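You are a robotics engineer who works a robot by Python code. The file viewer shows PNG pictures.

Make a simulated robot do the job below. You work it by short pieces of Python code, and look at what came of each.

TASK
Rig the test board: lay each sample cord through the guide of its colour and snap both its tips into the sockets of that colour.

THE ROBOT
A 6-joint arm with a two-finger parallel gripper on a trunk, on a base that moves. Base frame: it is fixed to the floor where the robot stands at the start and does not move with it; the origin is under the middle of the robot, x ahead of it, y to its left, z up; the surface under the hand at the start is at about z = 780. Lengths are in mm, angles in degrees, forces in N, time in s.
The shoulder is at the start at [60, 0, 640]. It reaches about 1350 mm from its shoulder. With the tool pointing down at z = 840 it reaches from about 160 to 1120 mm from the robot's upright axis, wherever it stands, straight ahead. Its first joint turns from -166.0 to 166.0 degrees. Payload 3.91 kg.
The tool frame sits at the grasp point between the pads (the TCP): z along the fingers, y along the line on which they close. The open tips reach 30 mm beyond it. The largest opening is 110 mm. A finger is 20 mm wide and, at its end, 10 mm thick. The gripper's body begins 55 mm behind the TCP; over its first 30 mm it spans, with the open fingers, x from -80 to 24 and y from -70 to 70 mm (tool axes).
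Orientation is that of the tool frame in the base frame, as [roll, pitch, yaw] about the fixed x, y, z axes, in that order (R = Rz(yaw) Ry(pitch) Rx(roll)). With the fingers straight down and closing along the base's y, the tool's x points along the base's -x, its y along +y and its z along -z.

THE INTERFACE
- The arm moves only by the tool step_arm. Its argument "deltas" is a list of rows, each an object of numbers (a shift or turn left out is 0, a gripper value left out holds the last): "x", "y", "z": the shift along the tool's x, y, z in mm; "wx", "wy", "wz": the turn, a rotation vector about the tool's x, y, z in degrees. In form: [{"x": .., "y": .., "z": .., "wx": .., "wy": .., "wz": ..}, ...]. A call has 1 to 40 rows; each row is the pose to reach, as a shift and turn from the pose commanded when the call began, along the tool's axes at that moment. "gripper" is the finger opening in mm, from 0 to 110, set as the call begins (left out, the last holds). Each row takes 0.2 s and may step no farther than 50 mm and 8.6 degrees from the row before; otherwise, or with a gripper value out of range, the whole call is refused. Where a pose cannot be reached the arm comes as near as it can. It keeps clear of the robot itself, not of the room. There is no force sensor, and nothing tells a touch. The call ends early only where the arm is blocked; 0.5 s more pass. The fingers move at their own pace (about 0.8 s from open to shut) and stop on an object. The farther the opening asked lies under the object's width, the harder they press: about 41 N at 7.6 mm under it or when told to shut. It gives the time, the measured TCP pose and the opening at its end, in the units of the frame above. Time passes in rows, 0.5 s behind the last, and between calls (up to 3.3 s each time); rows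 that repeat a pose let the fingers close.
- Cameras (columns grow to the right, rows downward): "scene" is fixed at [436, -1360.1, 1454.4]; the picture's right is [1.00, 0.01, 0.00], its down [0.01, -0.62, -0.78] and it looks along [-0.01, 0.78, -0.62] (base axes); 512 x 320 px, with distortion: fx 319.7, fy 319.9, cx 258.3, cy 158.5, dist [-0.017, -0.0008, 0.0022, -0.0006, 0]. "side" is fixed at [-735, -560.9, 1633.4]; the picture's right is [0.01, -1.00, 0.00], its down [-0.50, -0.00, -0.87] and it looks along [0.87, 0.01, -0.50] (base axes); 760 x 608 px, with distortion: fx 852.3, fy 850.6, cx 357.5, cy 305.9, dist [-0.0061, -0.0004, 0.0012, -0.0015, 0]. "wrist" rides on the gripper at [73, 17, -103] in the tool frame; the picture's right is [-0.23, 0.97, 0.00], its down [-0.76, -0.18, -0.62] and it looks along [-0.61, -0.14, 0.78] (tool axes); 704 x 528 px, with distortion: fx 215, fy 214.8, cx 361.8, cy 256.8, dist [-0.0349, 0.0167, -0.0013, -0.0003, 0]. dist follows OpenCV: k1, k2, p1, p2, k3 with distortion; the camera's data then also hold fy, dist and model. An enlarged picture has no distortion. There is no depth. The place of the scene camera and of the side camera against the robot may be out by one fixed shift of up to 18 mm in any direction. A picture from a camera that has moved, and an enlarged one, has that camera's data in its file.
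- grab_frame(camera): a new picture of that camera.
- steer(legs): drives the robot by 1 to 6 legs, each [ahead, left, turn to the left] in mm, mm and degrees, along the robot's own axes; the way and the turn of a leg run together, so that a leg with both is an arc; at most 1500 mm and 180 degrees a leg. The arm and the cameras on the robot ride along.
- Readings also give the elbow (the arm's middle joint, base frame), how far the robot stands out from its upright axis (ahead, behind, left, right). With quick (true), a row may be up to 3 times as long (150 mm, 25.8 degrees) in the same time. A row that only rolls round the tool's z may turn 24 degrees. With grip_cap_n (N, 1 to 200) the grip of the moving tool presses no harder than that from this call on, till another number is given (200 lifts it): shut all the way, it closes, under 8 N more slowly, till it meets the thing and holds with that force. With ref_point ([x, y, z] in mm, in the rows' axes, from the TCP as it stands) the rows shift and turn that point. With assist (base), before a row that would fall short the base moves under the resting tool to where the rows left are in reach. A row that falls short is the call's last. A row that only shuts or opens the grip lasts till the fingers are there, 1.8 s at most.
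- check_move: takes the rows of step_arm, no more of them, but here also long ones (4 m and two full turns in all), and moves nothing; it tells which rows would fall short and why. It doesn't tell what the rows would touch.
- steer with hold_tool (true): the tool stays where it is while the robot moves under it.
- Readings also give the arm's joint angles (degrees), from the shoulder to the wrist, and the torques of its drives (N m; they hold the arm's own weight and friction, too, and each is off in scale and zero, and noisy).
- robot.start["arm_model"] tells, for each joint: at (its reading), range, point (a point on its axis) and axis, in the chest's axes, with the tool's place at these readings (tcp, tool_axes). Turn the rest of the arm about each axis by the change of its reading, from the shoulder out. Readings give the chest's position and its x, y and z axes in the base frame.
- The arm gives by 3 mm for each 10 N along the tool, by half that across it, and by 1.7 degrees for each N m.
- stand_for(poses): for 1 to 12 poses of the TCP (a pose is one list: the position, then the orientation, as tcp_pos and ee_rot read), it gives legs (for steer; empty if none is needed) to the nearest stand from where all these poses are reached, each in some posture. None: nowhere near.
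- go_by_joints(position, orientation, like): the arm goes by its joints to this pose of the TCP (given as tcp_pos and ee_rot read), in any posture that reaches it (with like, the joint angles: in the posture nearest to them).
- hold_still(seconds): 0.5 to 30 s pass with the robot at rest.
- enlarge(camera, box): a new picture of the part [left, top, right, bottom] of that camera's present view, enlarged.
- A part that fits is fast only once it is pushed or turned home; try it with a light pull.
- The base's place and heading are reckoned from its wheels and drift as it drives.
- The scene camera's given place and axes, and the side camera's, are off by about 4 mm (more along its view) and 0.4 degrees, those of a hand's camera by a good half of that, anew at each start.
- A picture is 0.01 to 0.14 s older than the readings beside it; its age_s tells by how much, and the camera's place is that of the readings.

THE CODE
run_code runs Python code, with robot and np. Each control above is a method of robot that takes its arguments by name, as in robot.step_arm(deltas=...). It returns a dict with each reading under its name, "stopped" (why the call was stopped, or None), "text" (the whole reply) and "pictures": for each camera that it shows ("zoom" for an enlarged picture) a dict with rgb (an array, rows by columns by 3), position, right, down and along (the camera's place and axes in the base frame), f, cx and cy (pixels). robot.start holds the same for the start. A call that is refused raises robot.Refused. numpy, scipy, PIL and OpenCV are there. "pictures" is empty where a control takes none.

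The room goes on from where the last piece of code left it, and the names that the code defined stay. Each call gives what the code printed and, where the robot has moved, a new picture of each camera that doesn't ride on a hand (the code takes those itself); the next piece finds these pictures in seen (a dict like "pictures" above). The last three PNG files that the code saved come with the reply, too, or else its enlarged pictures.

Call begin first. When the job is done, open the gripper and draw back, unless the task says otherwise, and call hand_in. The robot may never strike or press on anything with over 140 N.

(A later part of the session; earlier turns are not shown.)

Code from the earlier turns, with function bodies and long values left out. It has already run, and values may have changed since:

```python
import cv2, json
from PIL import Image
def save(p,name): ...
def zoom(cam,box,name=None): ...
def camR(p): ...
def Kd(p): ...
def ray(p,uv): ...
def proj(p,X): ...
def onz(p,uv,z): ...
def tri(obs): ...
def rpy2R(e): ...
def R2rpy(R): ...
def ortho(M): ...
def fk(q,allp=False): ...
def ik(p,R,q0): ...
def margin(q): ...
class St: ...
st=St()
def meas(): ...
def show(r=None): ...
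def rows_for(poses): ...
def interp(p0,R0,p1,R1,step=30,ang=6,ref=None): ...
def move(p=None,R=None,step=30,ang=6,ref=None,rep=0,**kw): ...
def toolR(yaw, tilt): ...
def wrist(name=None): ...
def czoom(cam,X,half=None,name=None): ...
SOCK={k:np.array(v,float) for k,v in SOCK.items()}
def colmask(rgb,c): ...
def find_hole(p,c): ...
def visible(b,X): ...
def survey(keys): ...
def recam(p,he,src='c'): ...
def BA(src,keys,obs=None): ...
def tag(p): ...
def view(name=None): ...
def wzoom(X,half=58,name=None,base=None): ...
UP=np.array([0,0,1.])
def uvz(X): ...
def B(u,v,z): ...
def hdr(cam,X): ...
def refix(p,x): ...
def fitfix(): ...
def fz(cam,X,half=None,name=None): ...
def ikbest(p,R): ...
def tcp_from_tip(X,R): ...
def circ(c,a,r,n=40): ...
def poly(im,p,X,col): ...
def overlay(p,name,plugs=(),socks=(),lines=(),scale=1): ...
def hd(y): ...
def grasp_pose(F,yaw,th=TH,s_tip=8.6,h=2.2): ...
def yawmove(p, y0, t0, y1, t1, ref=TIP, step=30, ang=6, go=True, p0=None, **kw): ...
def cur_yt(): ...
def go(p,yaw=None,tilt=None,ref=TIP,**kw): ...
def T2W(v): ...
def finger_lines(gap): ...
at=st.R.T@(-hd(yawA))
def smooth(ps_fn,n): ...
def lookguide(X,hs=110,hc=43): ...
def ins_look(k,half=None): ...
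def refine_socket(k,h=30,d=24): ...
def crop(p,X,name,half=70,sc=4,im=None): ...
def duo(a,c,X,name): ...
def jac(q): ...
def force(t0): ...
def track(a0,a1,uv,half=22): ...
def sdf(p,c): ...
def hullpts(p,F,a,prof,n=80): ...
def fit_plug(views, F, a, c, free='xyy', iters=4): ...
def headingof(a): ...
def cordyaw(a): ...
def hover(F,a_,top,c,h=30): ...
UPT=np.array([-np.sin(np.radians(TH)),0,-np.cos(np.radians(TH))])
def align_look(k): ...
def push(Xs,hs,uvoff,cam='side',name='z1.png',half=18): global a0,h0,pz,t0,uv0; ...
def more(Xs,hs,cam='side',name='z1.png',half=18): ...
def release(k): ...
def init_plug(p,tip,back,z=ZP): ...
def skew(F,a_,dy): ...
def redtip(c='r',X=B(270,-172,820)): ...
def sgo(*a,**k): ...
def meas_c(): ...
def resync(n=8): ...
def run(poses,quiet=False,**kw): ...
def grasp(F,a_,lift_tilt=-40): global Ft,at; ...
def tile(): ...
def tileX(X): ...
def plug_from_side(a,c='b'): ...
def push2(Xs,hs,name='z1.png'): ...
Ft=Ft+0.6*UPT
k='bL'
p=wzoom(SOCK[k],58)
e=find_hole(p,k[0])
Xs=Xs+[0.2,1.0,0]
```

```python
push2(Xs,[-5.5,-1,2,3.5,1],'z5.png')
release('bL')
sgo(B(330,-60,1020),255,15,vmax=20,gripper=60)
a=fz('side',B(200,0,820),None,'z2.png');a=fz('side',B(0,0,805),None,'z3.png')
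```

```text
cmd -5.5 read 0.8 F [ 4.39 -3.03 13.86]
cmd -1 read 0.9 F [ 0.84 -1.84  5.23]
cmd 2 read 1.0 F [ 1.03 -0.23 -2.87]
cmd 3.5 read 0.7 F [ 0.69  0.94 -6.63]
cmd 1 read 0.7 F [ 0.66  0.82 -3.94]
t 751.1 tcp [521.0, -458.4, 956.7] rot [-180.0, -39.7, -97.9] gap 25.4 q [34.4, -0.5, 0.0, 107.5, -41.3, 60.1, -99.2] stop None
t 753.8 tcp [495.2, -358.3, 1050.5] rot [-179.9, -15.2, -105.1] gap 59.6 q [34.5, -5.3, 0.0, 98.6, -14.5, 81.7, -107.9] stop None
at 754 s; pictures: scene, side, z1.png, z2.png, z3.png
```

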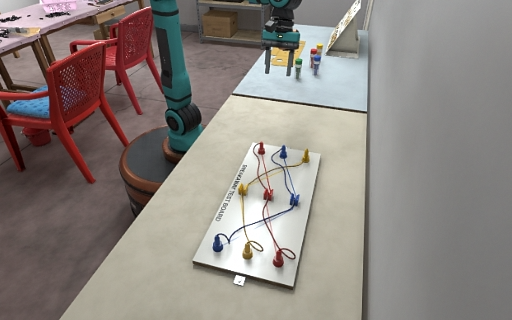

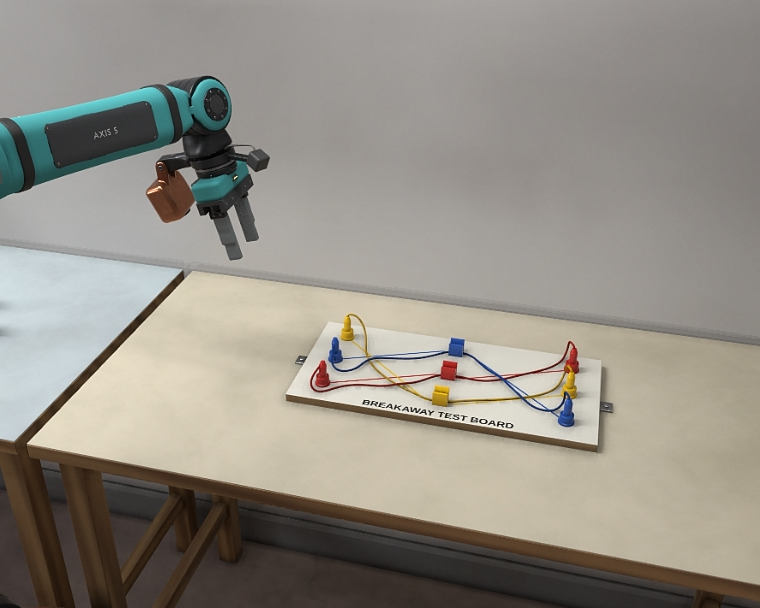

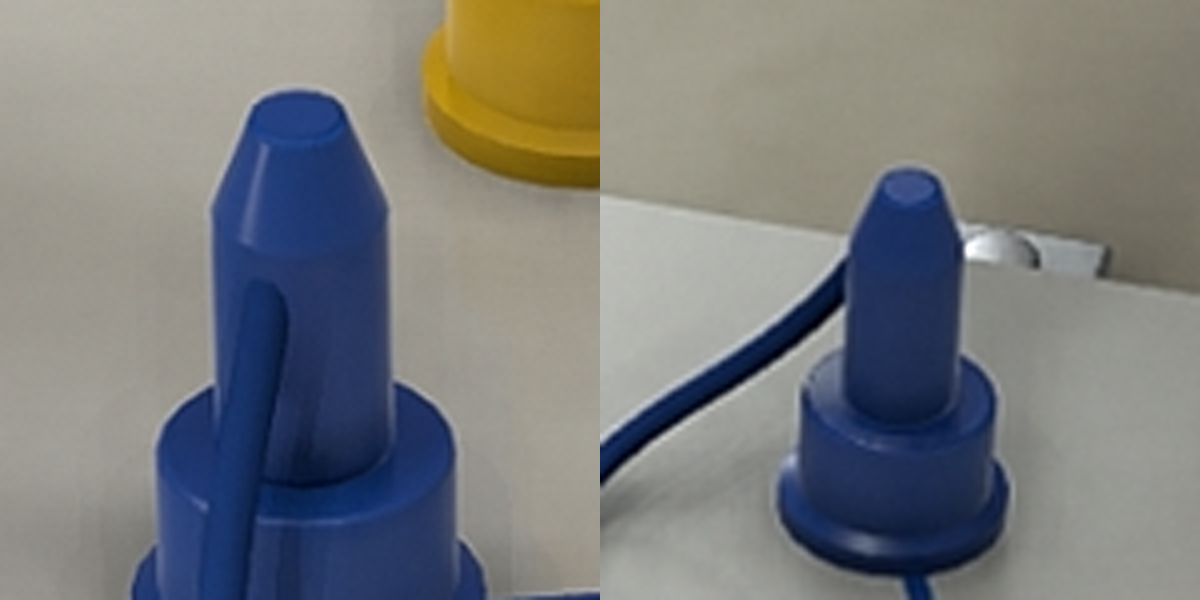

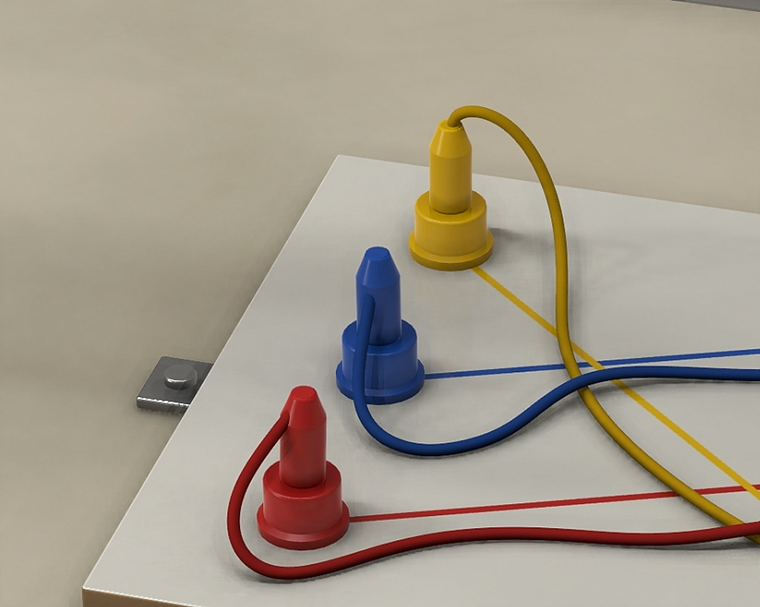

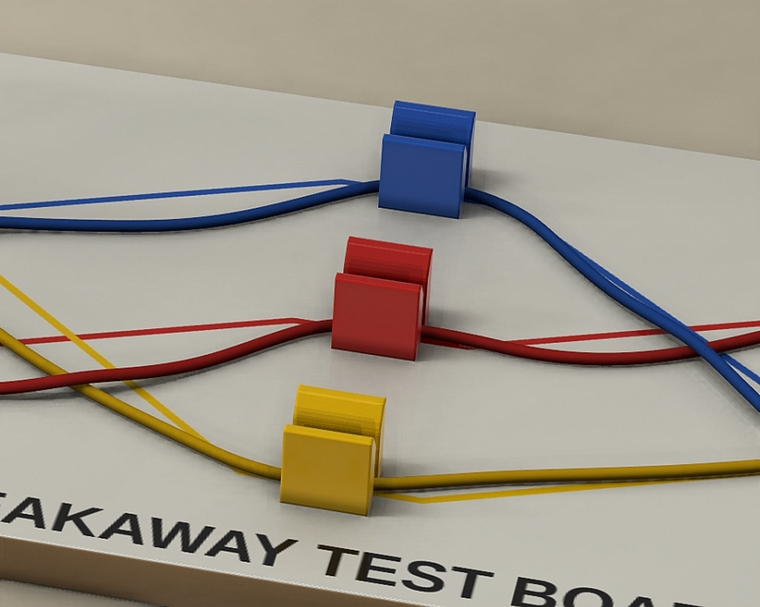

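```python
tiles=[]
for k in ['rL','bL','yL','bR','yR','rR']:
    X=SOCK[k];p=fz('side',X+[0,0,10]);uv=proj(p,X+[0,0,10]);half=75;sc=2.6;x0=int(uv[0]-half);y0=int(uv[1]-half)
    q=dict(p);q['rgb']=cv2.resize(p['rgb'][y0:y0+2*half,x0:x0+2*half],(390,390),interpolation=cv2.INTER_CUBIC)
    q['f']=p['f']*sc;q['cx']=(p['cx']-x0+.5)*sc-.5;q['cy']=(p['cy']-y0+.5)*sc-.5
    tiles.append(overlay(q,None,lines=[circ(X+[0,0,28],UP,3.6),circ(X,UP,6.5)]))
Image.fromarray(np.vstack([np.hstack(tiles[:3]),np.hstack(tiles[3:])])).save('z1.png')
sgo(B(120,-40,1000),150,5,vmax=30,amax=7,quiet=True,gripper=110)
sgo(B(-10,0,900),75,15,vmax=25,amax=7,quiet=True)
wzoom(B(0,0,805),85,'z2.png')
sgo(B(-130,-15,885),75,-35,vmax=15,quiet=True)
wzoom(SOCK['yR']+[0,0,8],95,'z3.png');
```

```text
at 766 s; pictures: scene, side, z1.png, z2.png, z3.png
```

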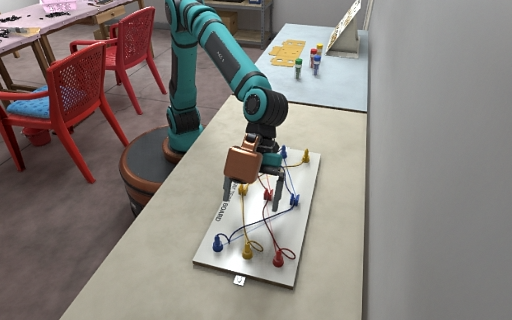

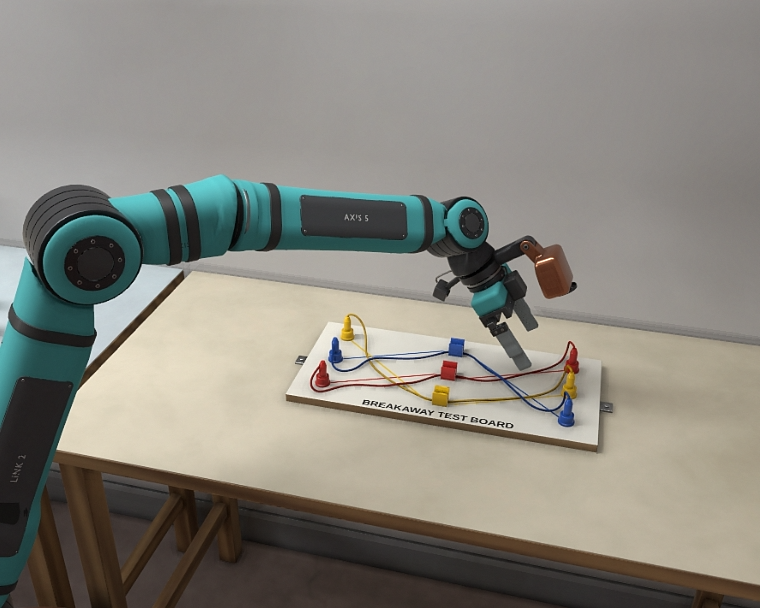

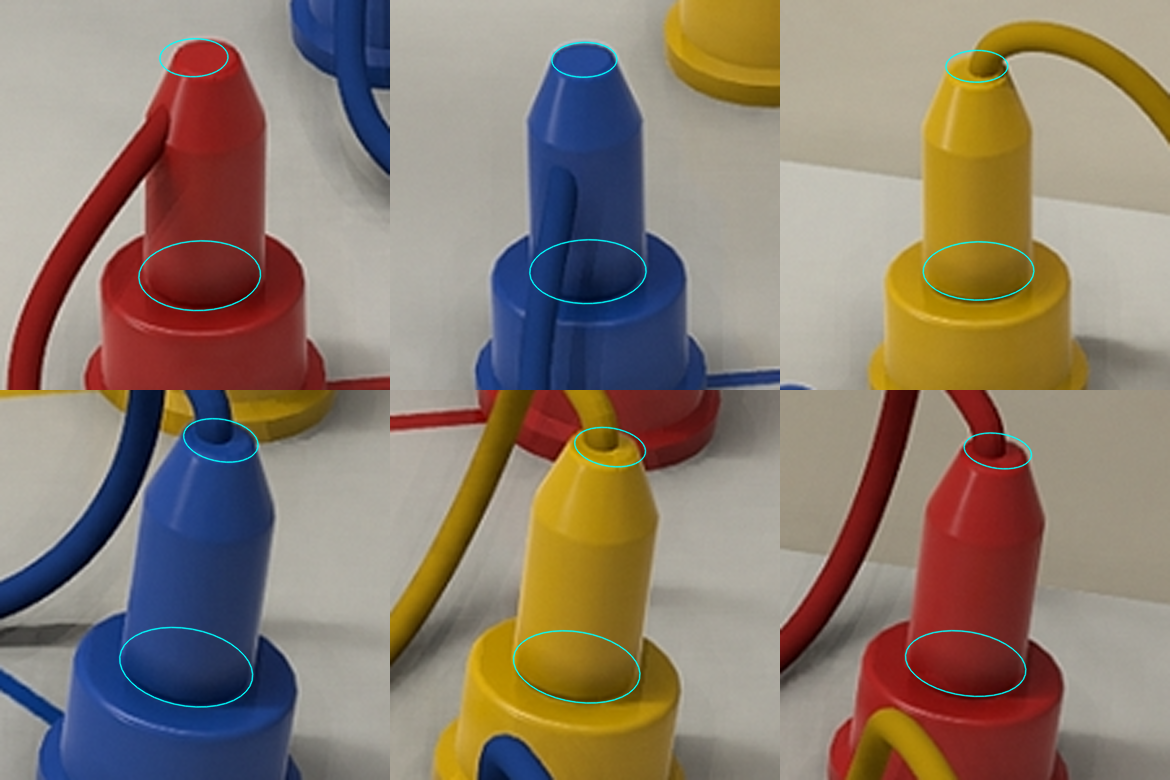

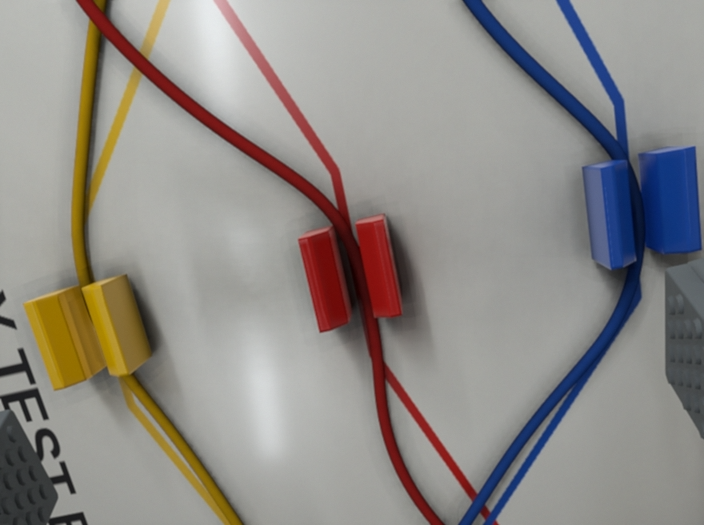

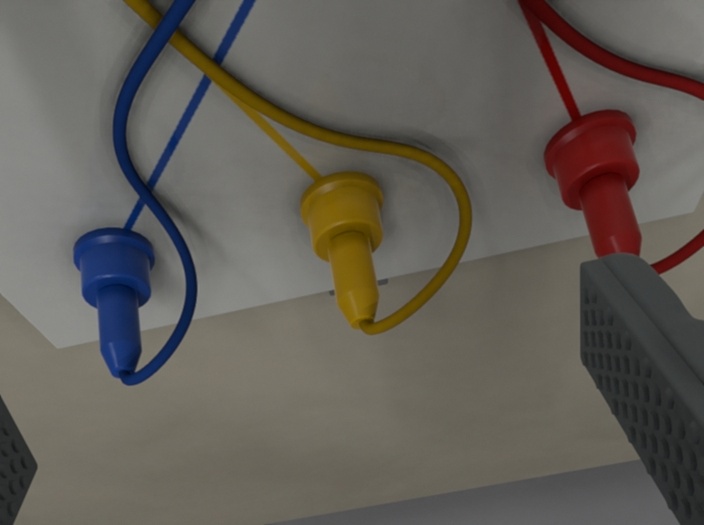

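```python
sgo(B(-60,-30,1020),75,-15,vmax=20,quiet=True)
sgo(B(330,-100,1100),150,0,vmax=30,amax=6,gripper=110)
robot.hold_still(seconds=5)
fz('side',B(0,0,810),165,'z1.png');fz('scene',B(-30,0,810),125,'z2.png');
```

```text
t 773.5 tcp [453.8, -356.7, 1131.5] rot [-179.9, 0.0, 150.1] gap 109.7 q [42.3, -5.5, 0.0, 89.5, 0.0, 95.9, -12.4] stop None
at 779 s; pictures: scene, side, z1.png, z2.png
```

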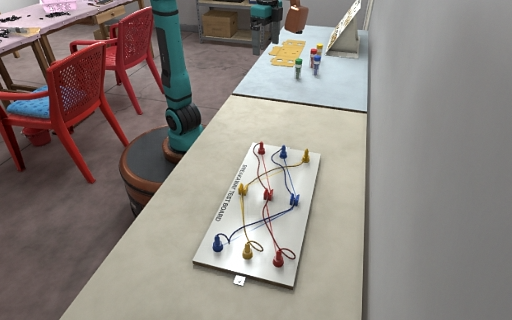

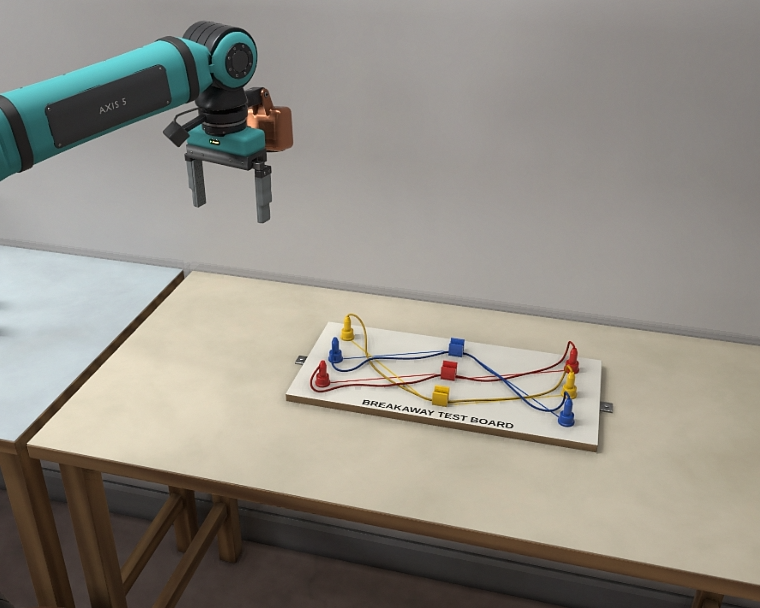

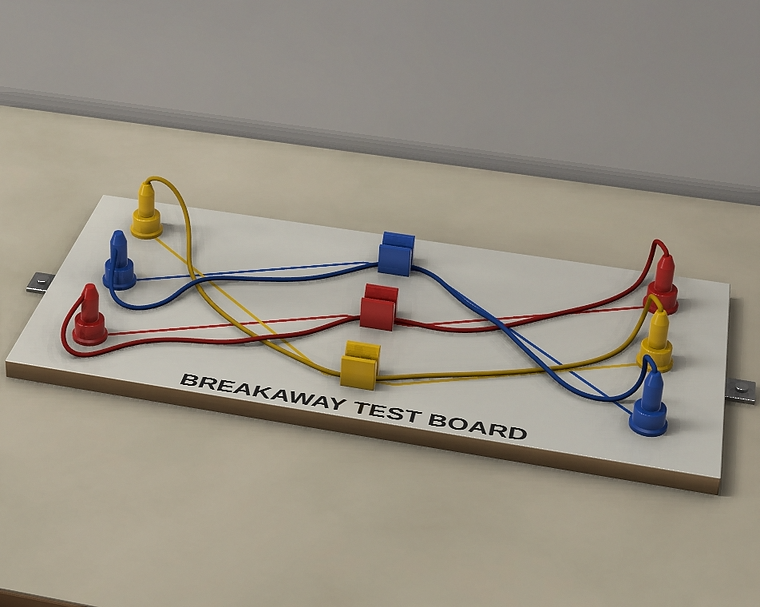

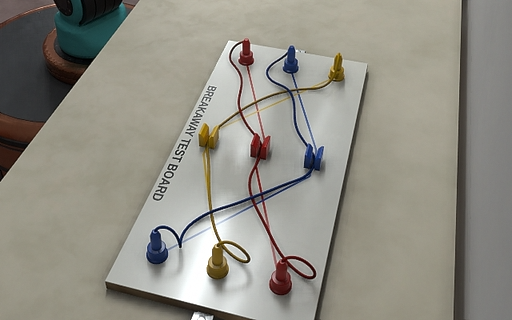

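Request:
hand_in()

```text
Handed in.
```

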